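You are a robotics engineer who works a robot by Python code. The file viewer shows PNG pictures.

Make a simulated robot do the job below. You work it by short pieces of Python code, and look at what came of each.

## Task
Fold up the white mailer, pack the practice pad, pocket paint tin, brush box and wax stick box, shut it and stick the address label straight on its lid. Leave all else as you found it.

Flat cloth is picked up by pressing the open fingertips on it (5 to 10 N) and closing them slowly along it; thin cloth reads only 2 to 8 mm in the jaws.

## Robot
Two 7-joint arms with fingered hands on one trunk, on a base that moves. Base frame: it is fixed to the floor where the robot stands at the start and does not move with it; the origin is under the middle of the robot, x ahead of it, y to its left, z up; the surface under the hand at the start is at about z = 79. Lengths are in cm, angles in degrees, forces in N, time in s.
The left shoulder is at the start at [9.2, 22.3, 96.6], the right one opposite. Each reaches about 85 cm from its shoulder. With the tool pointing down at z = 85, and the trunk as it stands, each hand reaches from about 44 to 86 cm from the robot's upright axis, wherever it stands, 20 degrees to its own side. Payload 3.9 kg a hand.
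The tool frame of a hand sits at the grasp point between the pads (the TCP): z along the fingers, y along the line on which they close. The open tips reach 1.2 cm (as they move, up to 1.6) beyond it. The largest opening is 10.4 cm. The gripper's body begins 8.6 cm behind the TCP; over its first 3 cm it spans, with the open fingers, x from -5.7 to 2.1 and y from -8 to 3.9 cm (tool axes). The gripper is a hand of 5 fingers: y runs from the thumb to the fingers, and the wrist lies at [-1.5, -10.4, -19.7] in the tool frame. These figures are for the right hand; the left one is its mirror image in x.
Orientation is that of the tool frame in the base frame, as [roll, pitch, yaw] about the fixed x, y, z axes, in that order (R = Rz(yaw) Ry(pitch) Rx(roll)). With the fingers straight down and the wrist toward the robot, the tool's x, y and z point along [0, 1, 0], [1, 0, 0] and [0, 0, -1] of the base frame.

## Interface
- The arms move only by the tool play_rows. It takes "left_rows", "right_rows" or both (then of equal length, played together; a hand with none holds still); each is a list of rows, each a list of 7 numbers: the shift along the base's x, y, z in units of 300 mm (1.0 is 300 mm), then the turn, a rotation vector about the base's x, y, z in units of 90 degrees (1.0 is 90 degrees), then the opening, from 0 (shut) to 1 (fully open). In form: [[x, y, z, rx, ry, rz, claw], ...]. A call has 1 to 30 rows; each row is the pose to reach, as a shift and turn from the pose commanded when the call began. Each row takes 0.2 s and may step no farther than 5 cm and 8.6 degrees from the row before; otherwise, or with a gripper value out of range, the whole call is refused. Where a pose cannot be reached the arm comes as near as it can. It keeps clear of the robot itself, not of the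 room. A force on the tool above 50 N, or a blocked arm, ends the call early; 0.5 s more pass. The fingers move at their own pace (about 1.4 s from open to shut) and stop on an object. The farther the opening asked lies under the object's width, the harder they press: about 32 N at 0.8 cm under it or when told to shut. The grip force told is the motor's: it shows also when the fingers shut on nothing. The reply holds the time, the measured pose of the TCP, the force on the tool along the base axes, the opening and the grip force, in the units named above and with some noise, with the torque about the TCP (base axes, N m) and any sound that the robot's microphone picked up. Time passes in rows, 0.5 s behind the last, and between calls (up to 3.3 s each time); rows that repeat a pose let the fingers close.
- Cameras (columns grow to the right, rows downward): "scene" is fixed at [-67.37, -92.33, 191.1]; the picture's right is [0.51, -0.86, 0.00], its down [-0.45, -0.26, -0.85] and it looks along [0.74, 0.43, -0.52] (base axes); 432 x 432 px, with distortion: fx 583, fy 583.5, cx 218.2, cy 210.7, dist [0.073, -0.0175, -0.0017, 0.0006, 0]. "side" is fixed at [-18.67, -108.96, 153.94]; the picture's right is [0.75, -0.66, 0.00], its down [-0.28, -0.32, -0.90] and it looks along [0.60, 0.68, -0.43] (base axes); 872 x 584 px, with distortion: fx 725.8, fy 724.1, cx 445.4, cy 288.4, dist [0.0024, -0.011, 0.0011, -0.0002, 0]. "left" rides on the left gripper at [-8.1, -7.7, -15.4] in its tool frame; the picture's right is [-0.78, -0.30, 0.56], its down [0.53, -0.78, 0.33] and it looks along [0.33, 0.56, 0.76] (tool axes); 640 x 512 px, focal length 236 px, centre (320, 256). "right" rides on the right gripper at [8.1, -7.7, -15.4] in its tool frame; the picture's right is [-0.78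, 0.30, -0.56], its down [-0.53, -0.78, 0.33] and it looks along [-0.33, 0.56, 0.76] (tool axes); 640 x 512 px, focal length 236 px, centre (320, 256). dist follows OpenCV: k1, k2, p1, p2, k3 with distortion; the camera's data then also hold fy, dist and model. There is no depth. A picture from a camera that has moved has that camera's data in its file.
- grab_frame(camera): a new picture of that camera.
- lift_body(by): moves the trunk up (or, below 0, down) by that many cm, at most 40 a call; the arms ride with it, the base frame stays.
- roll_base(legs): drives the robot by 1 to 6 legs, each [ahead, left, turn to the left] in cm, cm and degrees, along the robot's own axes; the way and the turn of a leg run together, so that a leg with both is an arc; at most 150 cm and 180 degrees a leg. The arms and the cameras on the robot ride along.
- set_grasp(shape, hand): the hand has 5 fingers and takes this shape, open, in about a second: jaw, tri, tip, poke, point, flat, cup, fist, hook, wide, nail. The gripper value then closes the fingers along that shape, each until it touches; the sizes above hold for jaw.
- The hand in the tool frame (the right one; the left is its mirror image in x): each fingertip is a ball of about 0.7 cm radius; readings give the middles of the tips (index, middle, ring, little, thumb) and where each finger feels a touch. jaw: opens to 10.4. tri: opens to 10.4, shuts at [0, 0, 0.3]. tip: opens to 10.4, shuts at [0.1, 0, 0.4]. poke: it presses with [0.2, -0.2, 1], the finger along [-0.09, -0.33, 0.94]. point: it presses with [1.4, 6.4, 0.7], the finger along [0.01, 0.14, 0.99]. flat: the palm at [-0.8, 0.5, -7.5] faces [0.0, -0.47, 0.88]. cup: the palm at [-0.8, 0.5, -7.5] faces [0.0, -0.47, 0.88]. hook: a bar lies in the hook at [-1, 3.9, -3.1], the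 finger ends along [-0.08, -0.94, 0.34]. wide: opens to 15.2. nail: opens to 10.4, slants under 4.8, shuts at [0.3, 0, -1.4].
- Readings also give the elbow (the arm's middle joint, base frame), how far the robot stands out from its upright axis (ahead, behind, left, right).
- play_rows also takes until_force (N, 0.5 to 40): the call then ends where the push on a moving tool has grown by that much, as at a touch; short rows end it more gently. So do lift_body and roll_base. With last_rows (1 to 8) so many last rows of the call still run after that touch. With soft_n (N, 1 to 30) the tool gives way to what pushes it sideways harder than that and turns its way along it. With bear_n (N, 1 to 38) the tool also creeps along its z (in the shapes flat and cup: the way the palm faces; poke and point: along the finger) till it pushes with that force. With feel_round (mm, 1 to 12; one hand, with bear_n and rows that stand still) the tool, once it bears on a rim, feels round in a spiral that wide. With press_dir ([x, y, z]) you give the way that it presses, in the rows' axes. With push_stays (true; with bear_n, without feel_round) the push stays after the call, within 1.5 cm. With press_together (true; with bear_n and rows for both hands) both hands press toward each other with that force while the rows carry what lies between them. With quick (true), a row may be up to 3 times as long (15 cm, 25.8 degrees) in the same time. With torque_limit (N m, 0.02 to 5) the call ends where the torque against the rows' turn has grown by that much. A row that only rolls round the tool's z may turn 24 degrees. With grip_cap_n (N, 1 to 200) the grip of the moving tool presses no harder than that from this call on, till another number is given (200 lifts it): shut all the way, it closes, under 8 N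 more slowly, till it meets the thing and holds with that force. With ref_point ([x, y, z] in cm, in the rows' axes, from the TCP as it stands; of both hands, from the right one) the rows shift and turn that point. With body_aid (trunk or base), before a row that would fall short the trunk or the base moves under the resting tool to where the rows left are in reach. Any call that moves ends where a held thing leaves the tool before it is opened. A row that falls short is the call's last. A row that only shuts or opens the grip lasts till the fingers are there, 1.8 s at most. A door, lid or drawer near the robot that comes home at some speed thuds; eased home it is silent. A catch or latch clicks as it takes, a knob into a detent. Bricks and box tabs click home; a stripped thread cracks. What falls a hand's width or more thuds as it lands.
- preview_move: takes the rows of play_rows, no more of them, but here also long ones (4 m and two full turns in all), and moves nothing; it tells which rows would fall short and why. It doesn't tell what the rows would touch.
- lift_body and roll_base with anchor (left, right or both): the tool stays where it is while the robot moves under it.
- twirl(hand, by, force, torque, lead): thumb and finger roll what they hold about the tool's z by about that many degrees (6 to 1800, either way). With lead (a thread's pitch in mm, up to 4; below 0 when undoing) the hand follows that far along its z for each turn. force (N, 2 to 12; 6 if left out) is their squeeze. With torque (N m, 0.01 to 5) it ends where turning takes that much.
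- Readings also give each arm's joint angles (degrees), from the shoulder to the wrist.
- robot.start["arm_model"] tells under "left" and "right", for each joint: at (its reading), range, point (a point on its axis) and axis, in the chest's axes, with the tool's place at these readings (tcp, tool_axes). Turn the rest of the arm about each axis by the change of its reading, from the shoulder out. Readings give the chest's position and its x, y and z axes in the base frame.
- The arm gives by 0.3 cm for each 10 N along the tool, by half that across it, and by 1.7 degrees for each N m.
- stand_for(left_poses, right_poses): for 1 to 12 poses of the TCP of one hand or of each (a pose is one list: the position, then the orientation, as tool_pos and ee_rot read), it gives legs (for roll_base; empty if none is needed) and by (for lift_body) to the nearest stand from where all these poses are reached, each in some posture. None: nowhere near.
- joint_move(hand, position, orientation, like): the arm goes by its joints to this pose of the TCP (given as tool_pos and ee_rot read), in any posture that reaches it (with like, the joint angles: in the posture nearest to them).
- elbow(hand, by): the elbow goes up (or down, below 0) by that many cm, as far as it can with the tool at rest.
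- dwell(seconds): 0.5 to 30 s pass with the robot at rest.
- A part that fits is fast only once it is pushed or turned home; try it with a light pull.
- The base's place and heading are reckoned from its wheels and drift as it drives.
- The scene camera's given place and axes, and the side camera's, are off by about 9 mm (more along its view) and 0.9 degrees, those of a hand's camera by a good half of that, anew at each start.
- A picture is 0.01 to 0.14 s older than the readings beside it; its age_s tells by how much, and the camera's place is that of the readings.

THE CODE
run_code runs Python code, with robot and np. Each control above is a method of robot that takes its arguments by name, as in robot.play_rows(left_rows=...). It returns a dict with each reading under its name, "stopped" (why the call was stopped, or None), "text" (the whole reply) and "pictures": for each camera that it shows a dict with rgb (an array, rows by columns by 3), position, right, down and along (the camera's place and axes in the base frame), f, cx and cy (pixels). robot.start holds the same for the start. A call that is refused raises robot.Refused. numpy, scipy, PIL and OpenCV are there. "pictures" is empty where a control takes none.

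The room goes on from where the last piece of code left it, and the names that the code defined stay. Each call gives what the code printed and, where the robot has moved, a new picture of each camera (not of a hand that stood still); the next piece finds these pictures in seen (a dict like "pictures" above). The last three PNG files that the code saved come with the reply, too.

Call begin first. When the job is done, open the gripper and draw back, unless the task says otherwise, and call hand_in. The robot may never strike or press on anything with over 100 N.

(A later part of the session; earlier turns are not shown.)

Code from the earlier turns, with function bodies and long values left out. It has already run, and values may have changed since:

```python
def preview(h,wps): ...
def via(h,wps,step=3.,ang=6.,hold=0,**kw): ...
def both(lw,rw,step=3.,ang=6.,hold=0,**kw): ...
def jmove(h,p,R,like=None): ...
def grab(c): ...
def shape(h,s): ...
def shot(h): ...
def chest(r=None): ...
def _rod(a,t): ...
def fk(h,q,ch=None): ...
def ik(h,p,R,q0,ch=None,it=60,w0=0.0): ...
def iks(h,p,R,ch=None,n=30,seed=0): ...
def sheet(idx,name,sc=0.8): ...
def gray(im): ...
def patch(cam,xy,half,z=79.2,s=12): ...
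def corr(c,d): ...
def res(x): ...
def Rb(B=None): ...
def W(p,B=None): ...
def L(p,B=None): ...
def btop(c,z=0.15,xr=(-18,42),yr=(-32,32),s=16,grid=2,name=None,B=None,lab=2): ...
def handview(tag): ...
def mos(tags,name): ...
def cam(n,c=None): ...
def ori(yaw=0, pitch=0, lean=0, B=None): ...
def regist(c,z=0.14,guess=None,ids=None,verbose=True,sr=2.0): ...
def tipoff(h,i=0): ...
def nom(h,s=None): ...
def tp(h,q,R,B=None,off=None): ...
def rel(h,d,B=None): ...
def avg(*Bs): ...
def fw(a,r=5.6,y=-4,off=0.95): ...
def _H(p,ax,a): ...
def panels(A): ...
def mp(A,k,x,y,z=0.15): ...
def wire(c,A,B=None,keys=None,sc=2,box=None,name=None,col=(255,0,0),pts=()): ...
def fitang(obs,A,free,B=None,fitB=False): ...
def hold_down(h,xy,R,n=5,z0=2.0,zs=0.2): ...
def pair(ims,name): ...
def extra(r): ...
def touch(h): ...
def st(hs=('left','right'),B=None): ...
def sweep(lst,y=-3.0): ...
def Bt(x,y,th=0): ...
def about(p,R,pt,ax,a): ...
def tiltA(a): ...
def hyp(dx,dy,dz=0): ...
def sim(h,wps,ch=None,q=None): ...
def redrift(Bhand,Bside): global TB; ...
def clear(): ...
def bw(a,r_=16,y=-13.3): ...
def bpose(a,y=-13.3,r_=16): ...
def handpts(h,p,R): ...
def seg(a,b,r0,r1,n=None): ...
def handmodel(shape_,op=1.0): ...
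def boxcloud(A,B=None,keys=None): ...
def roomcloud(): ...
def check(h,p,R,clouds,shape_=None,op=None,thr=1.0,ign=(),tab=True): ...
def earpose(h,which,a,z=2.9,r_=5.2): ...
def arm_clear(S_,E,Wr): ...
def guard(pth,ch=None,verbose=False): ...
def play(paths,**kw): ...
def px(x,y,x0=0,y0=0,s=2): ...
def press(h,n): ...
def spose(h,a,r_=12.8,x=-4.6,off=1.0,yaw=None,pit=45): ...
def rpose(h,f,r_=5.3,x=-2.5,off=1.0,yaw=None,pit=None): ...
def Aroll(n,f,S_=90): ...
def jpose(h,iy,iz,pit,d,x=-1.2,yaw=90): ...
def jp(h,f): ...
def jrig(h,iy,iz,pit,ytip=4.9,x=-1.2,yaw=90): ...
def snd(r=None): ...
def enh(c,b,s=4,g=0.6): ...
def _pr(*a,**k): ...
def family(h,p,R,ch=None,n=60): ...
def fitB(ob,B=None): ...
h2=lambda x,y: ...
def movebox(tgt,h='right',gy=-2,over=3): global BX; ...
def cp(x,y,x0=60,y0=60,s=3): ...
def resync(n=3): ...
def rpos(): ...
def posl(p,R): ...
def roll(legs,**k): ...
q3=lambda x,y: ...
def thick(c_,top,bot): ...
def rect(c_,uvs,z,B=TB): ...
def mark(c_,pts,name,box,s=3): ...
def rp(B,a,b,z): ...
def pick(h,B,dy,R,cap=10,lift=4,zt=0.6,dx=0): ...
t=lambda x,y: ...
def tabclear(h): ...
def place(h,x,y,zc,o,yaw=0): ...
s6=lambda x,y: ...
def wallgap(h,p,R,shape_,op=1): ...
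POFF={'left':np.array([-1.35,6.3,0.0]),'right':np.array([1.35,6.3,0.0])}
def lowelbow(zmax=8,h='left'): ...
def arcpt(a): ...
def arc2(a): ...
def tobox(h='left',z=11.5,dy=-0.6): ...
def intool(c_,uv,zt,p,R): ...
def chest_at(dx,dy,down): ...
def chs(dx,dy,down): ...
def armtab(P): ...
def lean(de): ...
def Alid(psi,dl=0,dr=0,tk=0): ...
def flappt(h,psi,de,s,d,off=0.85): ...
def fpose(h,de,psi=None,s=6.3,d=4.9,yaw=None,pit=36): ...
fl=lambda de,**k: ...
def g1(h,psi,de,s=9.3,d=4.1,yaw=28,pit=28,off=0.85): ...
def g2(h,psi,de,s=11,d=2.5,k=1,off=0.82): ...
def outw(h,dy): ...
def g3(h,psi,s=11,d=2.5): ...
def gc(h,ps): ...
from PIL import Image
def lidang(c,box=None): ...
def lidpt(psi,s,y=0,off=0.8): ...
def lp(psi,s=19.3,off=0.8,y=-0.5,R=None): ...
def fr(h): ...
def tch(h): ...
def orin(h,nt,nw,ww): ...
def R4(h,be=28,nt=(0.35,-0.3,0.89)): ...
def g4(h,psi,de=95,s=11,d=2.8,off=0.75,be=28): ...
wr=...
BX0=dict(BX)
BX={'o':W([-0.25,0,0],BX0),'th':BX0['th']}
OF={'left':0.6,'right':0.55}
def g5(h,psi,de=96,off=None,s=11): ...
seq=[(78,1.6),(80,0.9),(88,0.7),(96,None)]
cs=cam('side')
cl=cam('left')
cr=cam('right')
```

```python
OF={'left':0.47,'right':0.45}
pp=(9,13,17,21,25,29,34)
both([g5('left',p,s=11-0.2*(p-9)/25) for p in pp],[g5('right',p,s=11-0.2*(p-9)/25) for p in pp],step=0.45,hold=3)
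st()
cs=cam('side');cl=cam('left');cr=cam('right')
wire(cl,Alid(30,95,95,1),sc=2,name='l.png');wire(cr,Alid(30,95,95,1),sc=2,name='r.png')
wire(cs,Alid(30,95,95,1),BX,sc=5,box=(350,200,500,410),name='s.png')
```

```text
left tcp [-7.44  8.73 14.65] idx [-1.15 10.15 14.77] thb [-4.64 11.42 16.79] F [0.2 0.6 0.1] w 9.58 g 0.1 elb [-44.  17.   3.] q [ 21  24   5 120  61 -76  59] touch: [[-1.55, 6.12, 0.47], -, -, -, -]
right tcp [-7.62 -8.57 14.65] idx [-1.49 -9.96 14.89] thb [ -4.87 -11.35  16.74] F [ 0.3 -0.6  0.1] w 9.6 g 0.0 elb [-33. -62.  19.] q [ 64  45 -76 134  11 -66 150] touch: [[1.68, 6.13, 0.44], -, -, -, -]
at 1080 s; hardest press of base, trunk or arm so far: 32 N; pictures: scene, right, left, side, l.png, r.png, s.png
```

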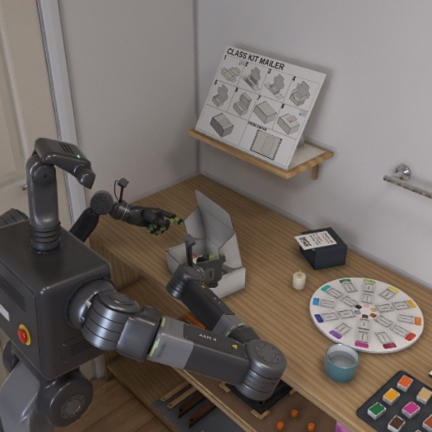

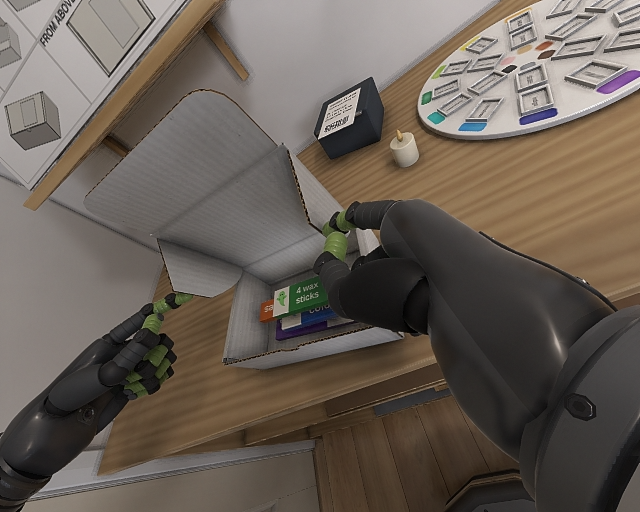

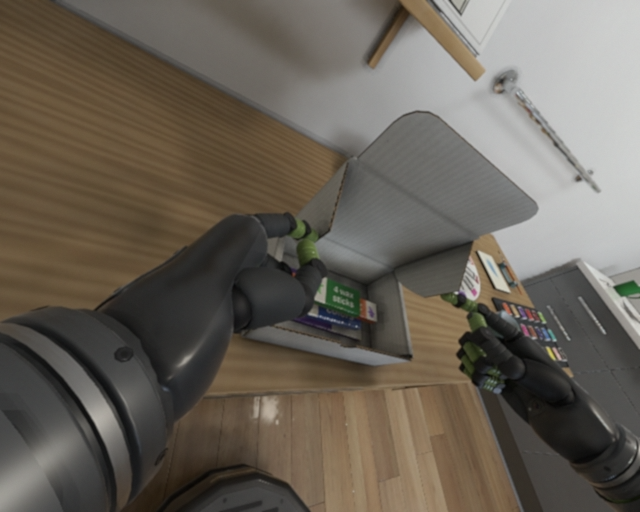

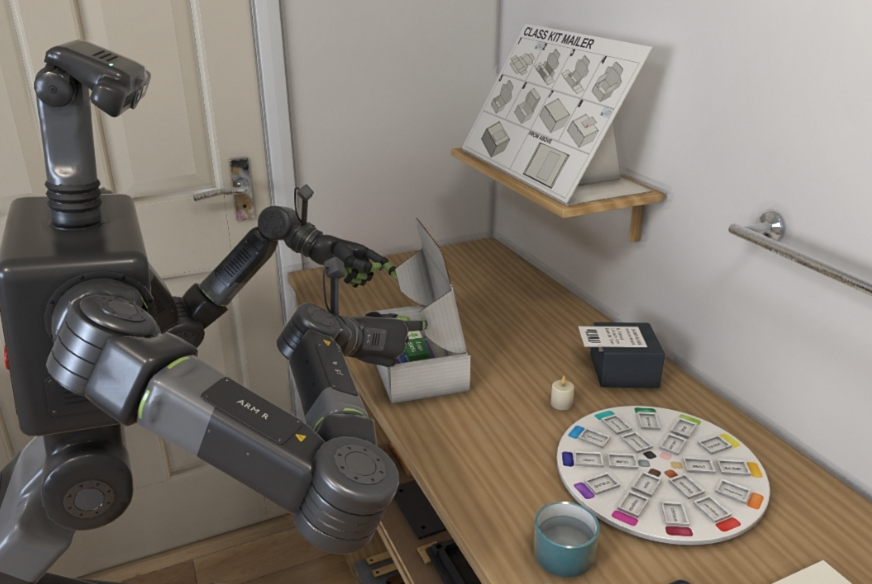

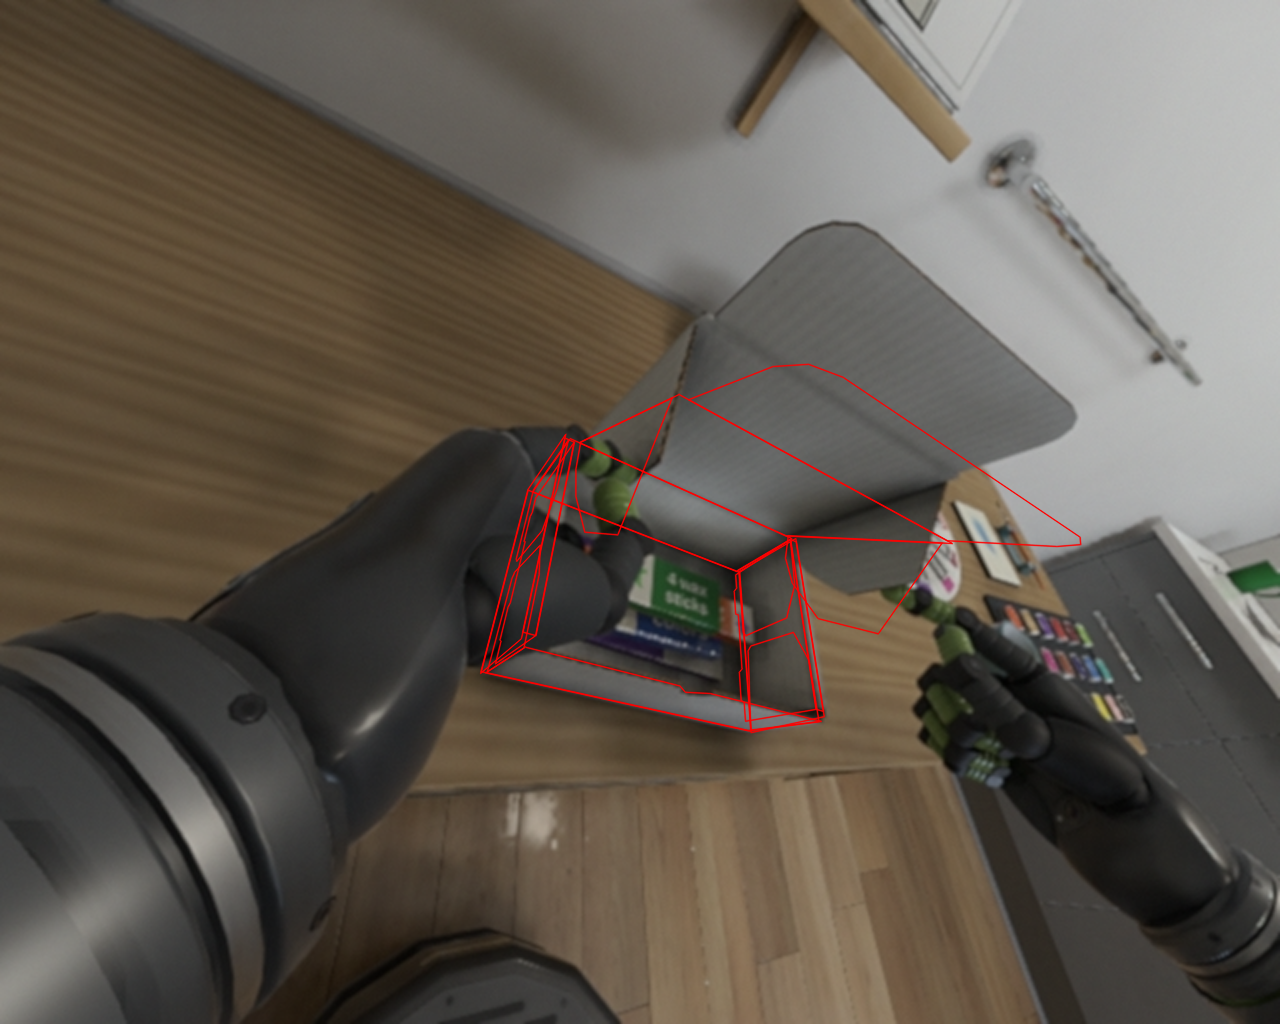

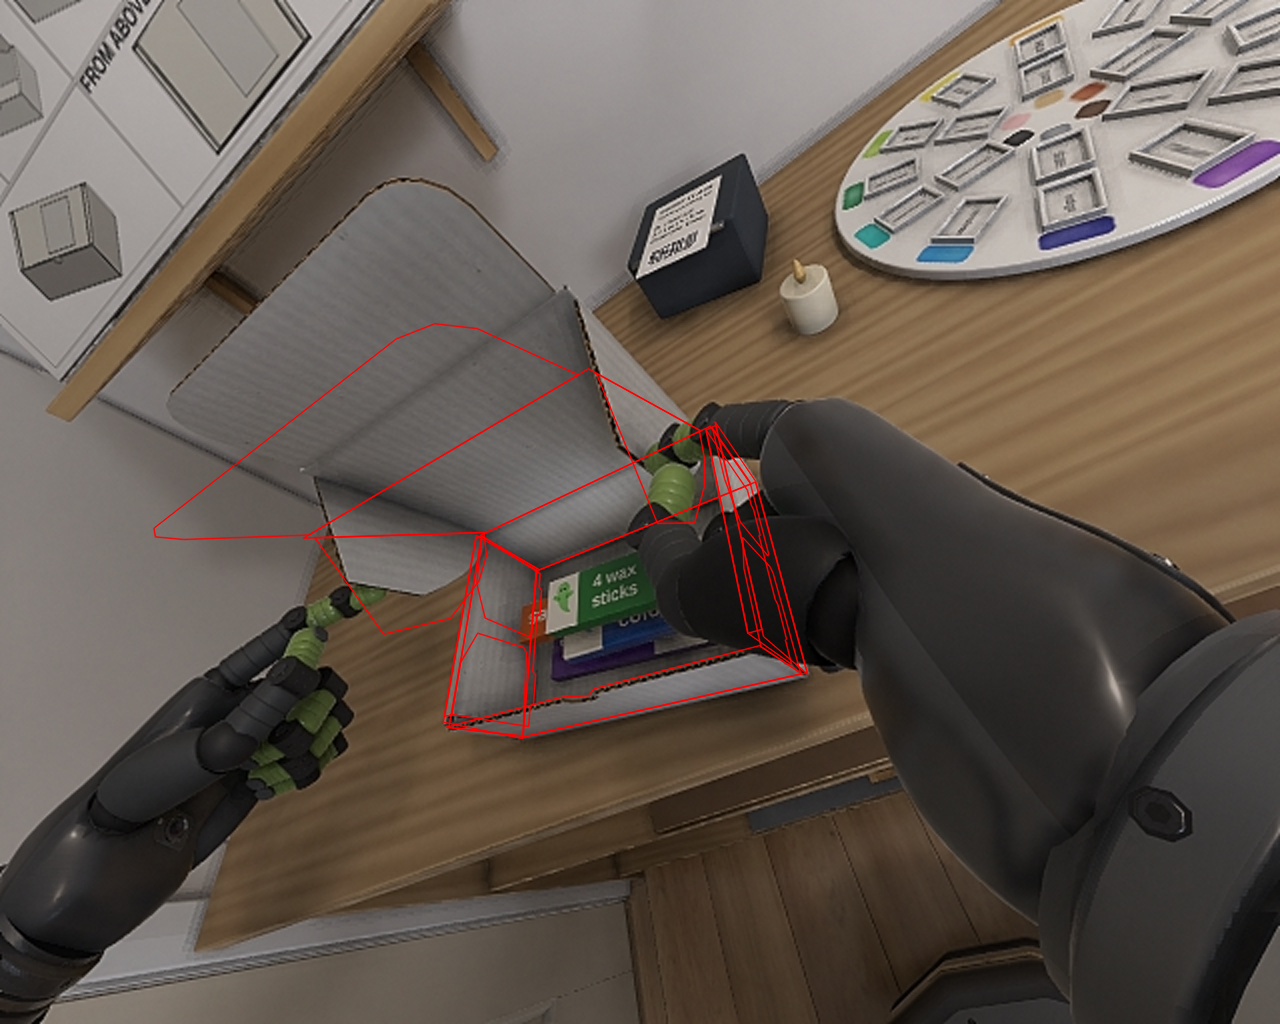

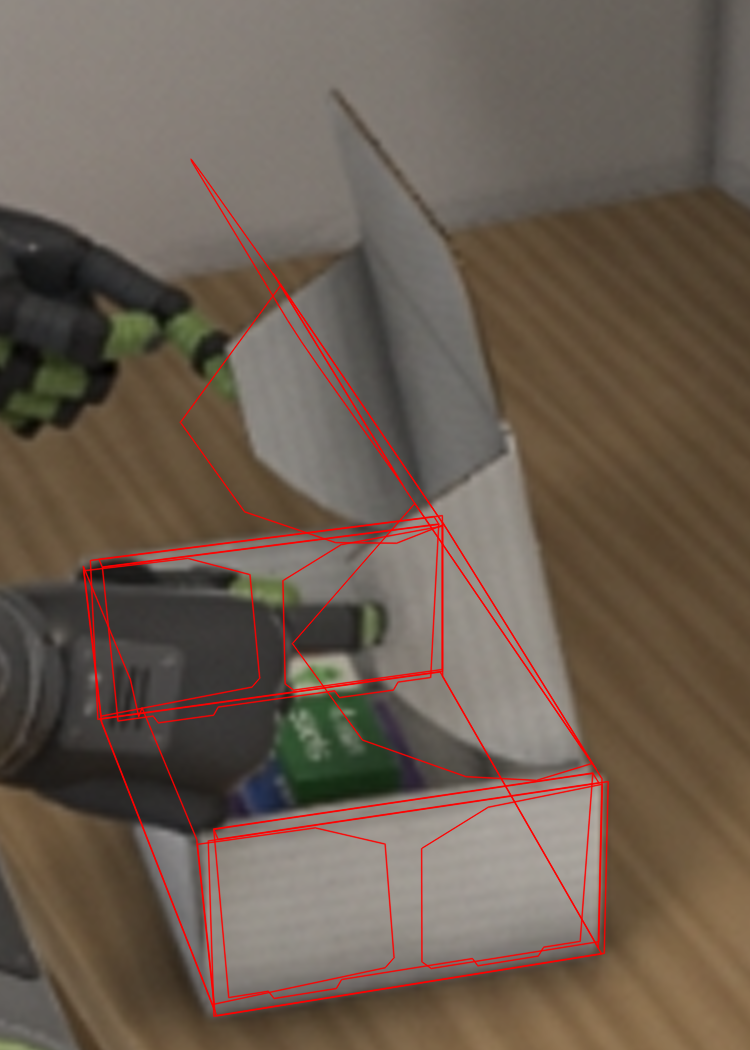

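```python
both([outw('left',2.8)],[outw('right',2.8)],step=0.5,hold=3)
def g6(h,psi,de,off=0.65): return g4(h,psi,de,s=10,d=5,off=off,be=22)
both([g6('left',11,78,1.6)],[g6('right',11,78,1.6)],step=0.8,hold=2)
st()
cs=cam('side');cl=cam('left');cr=cam('right')
wire(cl,Alid(11,80,80,1),sc=2,name='l.png');wire(cr,Alid(11,80,80,1),sc=2,name='r.png')
```

```text
left tcp [-5.57 11.24 16.3 ] idx [ 0.57 12.62 16.48] thb [-2.77 13.92 18.44] F [ 0.1  0.2 -0.1] w 9.58 g 0.1 elb [-42.  18.   5.] q [ 26  26   6 115  64 -78  58] 
right tcp [ -5.43 -10.97  16.06] idx [  0.84 -12.4   16.09] thb [ -2.67 -13.73  18.15] F [-0.1  0.2 -0.2] w 9.6 g 0.0 elb [-35. -65.  21.] q [ 67  50 -74 134  17 -61 148]
at 1083 s; hardest press of base, trunk or arm so far: 32 N; pictures: scene, right, left, side, l.png, r.png
```

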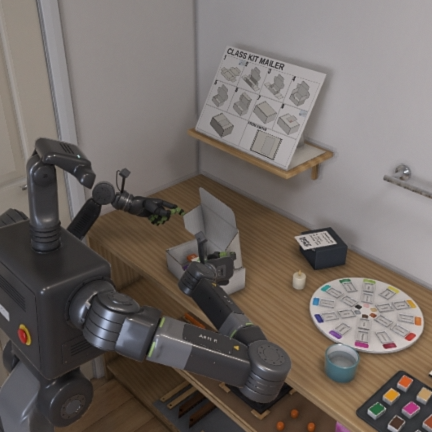

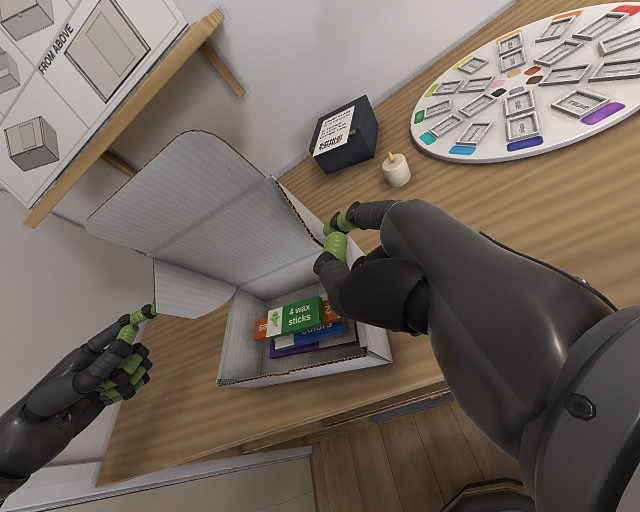

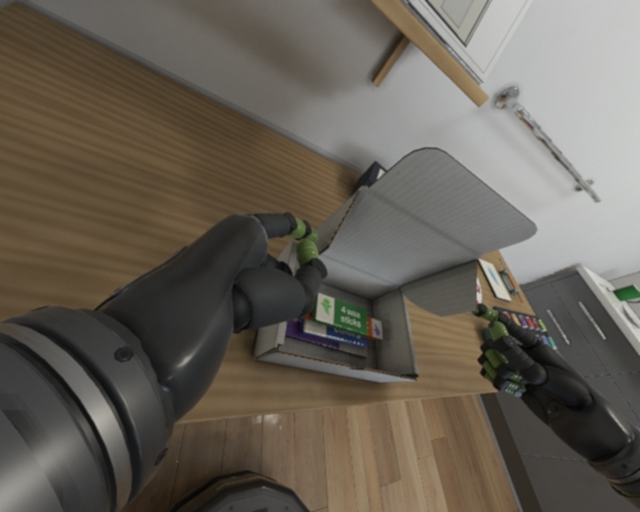

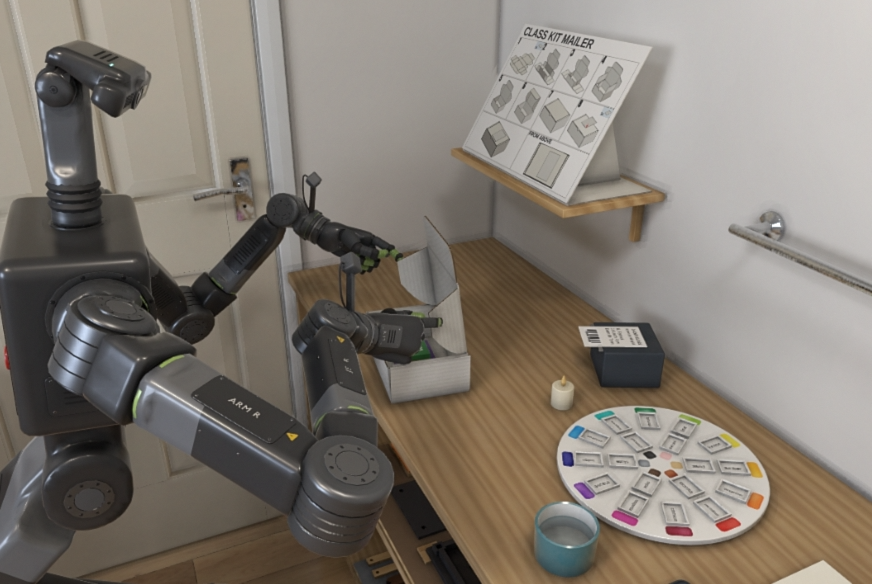

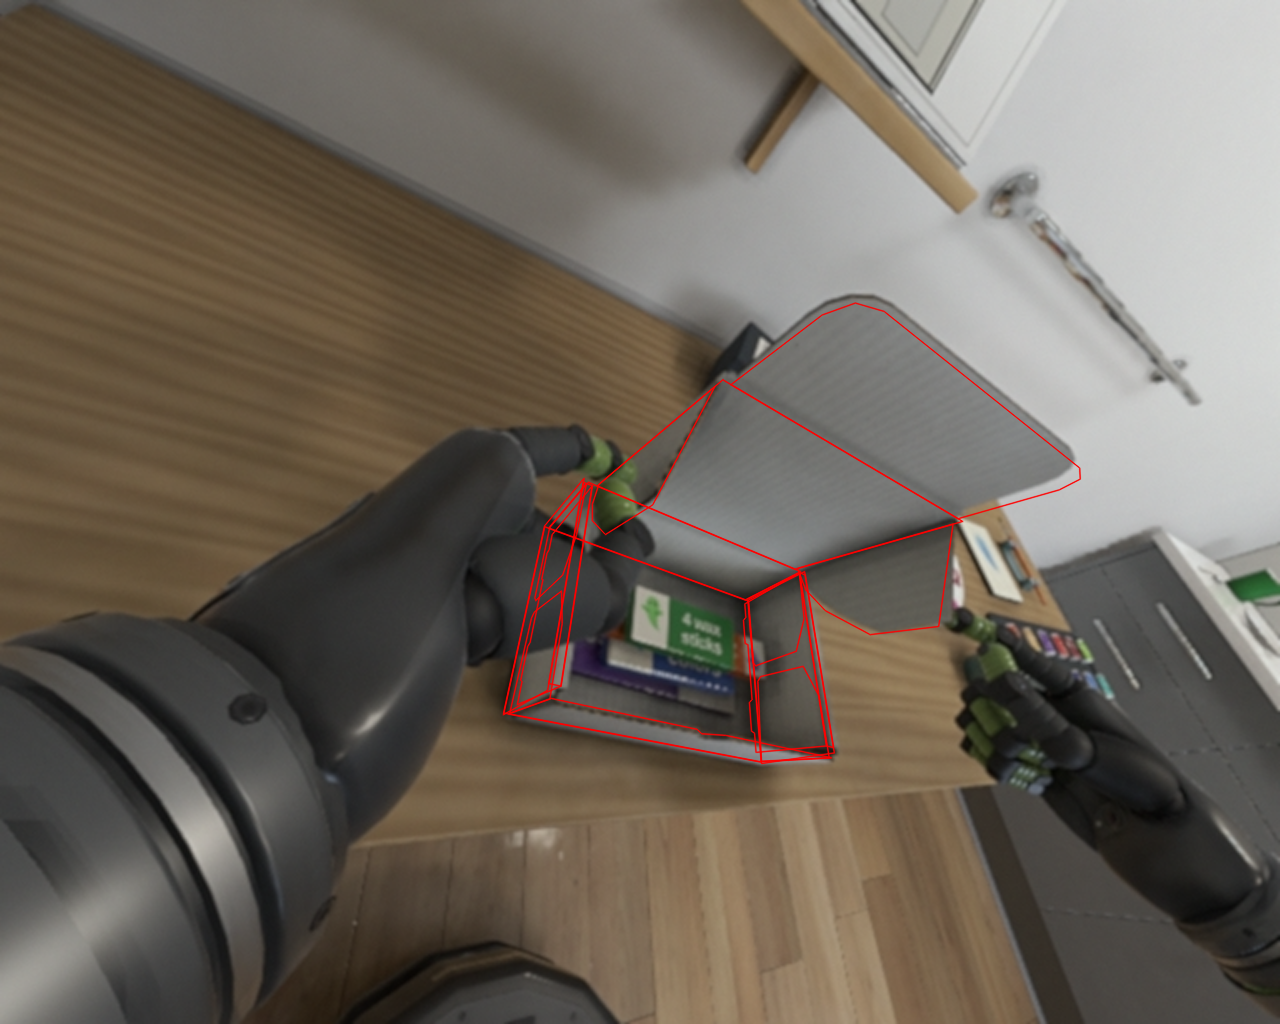

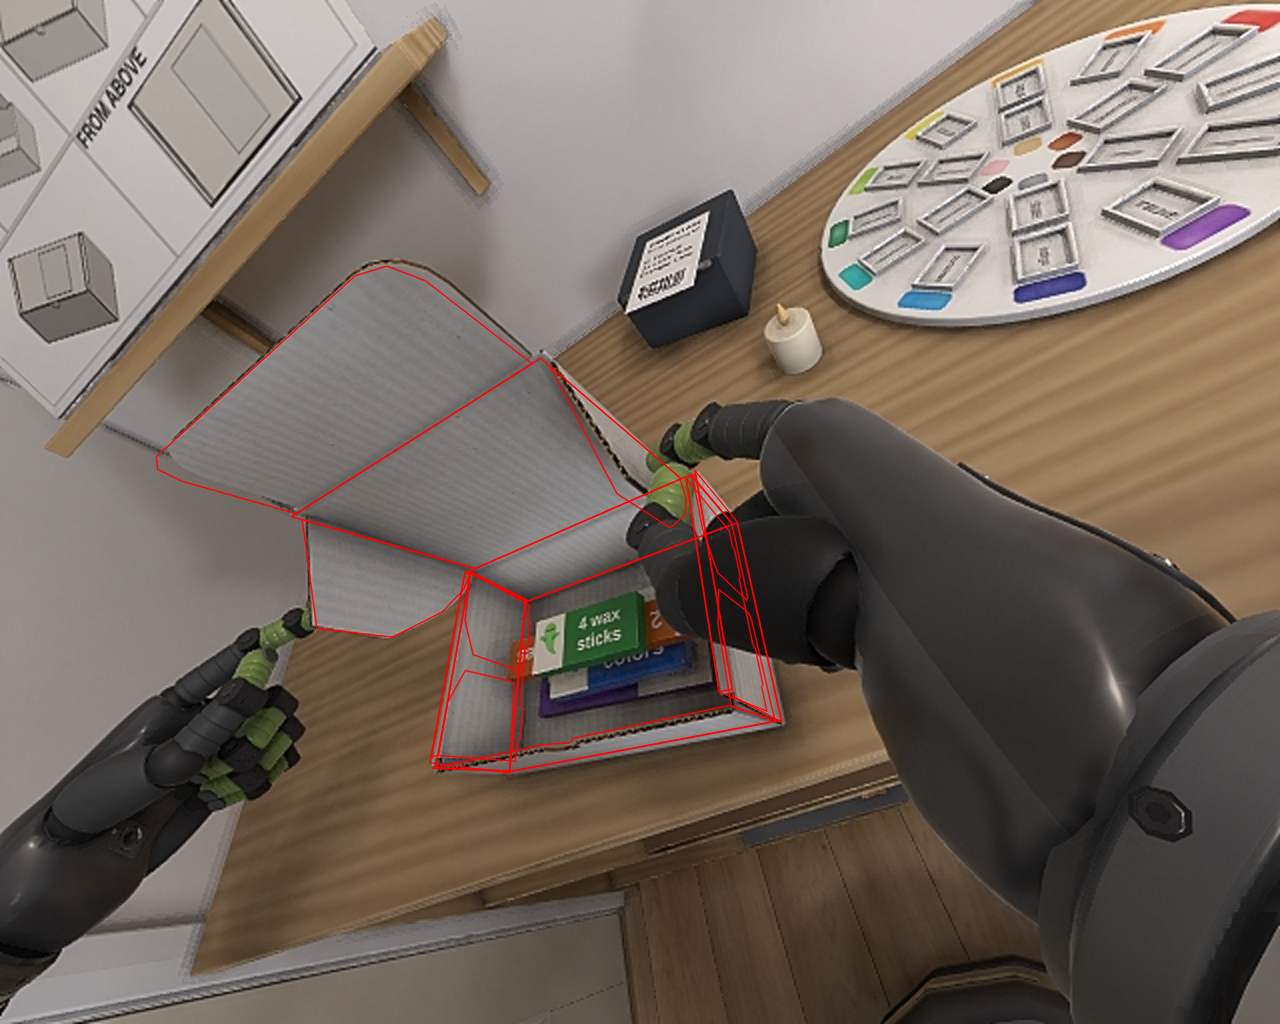

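```python
def g6(h,psi,de,off=0.62,d=4.2): return g4(h,psi,de,s=10,d=d,off=off,be=22)
seq=[(9.5,76,1.0),(9.5,85,.62),(9,95,.62),(8,103,.62),(6.5,111,.6)]
both([g6('left',*a) for a in seq],[g6('right',*a) for a in seq],step=0.5,hold=3)
st()
cs=cam('side');cl=cam('left');cr=cam('right')
wire(cl,Alid(6,110,110,1),sc=2,name='l0.png');wire(cr,Alid(6,110,110,1),sc=2,name='r0.png')
seq=[(8,100,.62),(9,90,.8),(9,80,1.5)]
both([g6('left',*a) for a in seq],[g6('right',*a) for a in seq],step=0.7,hold=4)
cl=cam('left');cr=cam('right')
wire(cl,Alid(8,87,87,1),sc=2,name='l.png');wire(cr,Alid(8,87,87,1),sc=2,name='r.png')
m=Image.new('RGB',(1400,600));m.paste(Image.open('l0.png').crop((450,250,1150,850)),(0,0));m.paste(Image.open('r0.png').crop((150,250,850,850)),(700,0));m.save('m.png')
```

```text
left tcp [-4.45  7.46 16.77] idx [ 1.82  8.91 16.96] thb [-1.65 10.16 18.91] F [-0.   2.4 -0.1] w 0.0 g 0.0 elb [-41.  17.   5.] q [ 28  23   1 116  59 -77  62] touch: [[-1.91, 6.71, 0.51], -, -, -, -]
right tcp [-4.31 -7.56 16.57] idx [ 1.99 -9.05 16.69] thb [ -1.56 -10.34  18.66] F [-0.2 -1.8 -0.1] w 0.0 g 0.0 elb [-32. -61.  21.] q [ 70  42 -75 129  17 -64 148] touch: [[1.87, 6.86, 0.55], -, -, -, -]
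at 1089 s; hardest press of base, trunk or arm so far: 32 N; pictures: scene, right, left, side, l.png, r.png, m.png
```

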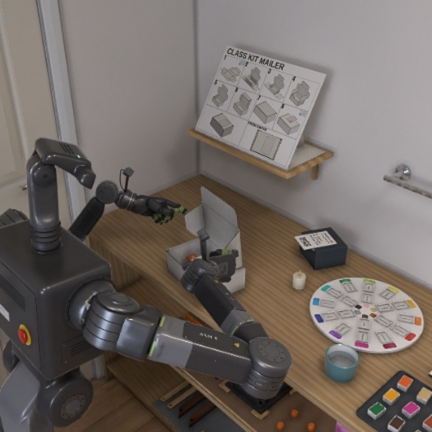

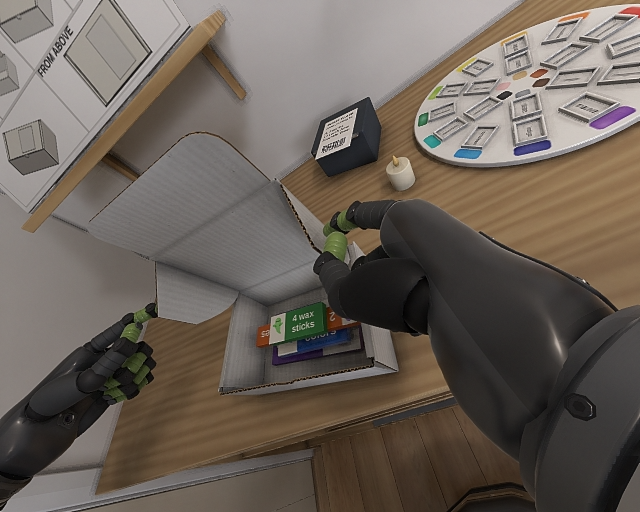

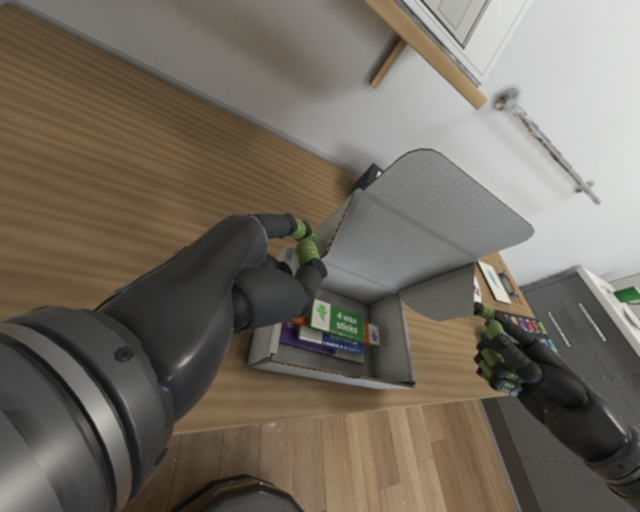

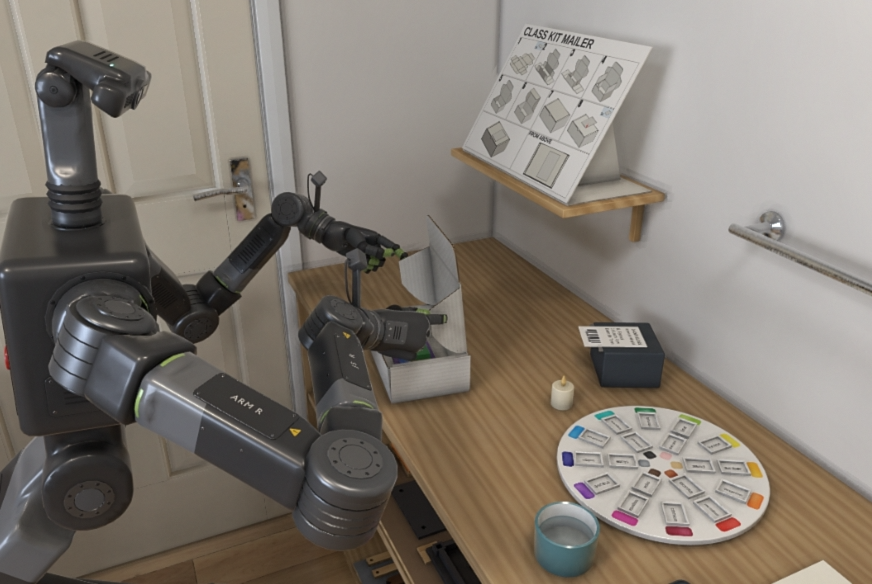

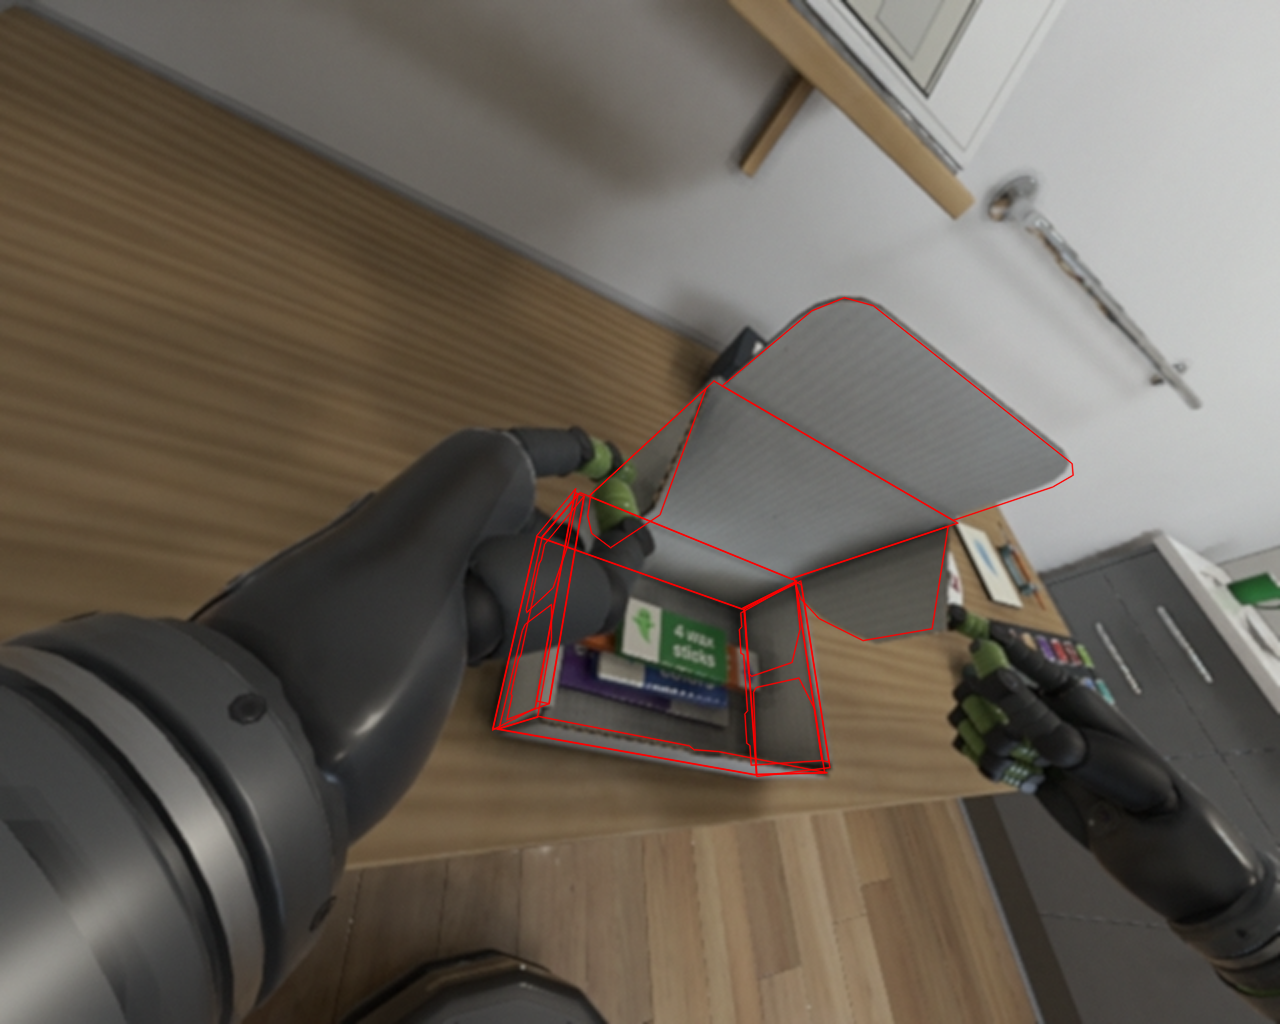

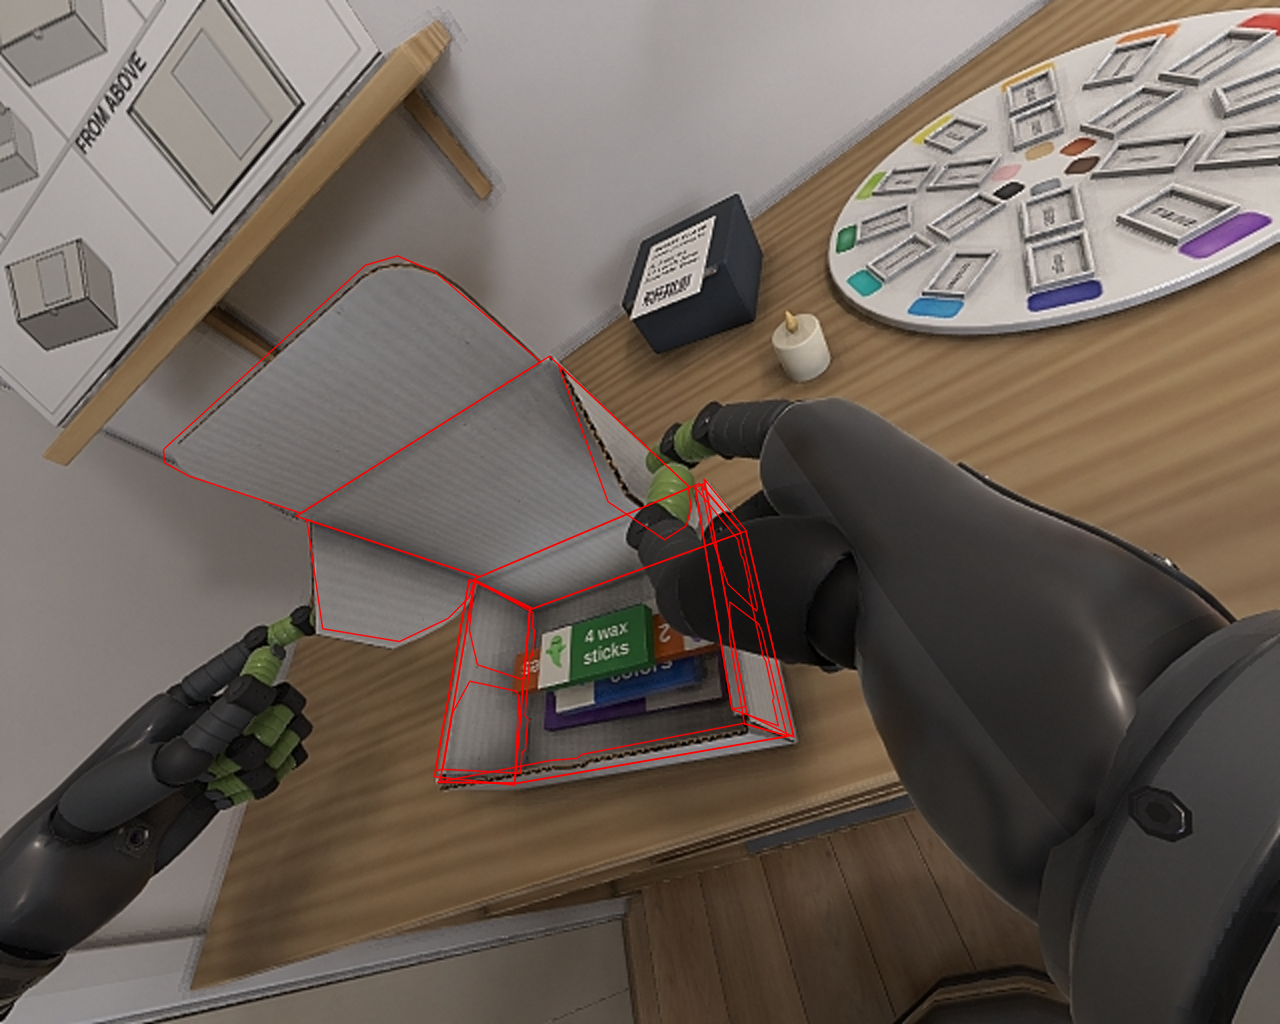

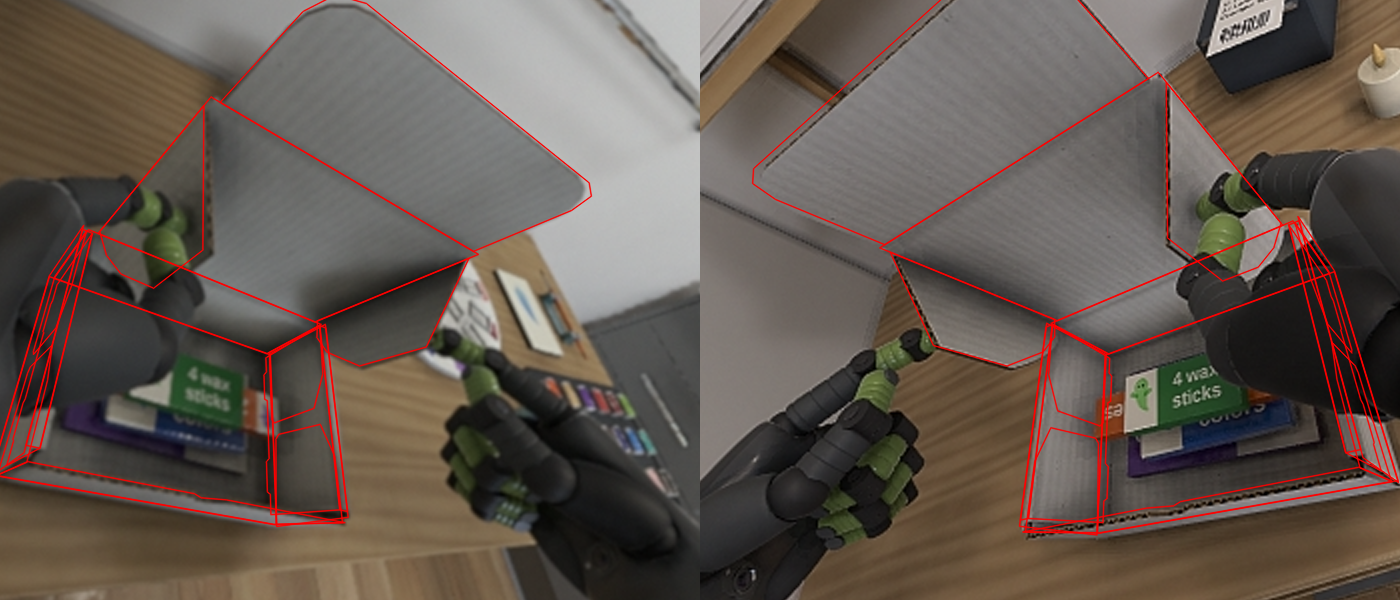

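```python
sl=[(8,85,.62),(8,95,.62),(7,103,.62),(6,110,.6),(5,115,.6)]
sr=[(8,85,.62),(8,95,.62),(7,104,.62),(6,112,.6),(5,119,.6)]
both([g6('left',*a) for a in sl],[g6('right',*a) for a in sr],step=0.5,hold=3)
st()
cl=cam('left');cr=cam('right')
wire(cl,Alid(5,116,118,1),sc=2,name='l0.png');wire(cr,Alid(5,116,118,1),sc=2,name='r0.png')
seq=[(7,105,.62),(8,92,.8),(8,84,1.6)]
both([g6('left',*a) for a in seq],[g6('right',*a) for a in seq],step=0.7,hold=4)
cl=cam('left');cr=cam('right')
wire(cl,Alid(7,88,88,1),sc=2,name='l.png');wire(cr,Alid(7,88,88,1),sc=2,name='r.png')
m=Image.new('RGB',(1400,600));m.paste(Image.open('l0.png').crop((450,250,1150,850)),(0,0));m.paste(Image.open('r0.png').crop((150,250,850,850)),(700,0));m.save('m.png')
```

```text
left tcp [-4.    7.25 16.94] idx [ 2.21  8.69 17.16] thb [-1.21  9.95 19.09] F [-0.   2.3 -0. ] w 0.0 g 0.0 elb [-40.  16.   5.] q [ 29  22   0 116  58 -78  62] touch: [[-1.92, 6.83, 0.58], -, -, -, -]
right tcp [-4.09 -6.97 16.83] idx [ 2.26 -8.45 17.04] thb [-1.34 -9.75 18.92] F [-0.1 -2.2 -0.3] w 0.01 g 0.1 elb [-31. -61.  21.] q [ 70  41 -76 128  18 -64 148] touch: [[1.87, 6.77, 0.49], -, -, -, -]
at 1094 s; hardest press of base, trunk or arm so far: 32 N; pictures: scene, right, side, l.png, r.png, m.png
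```

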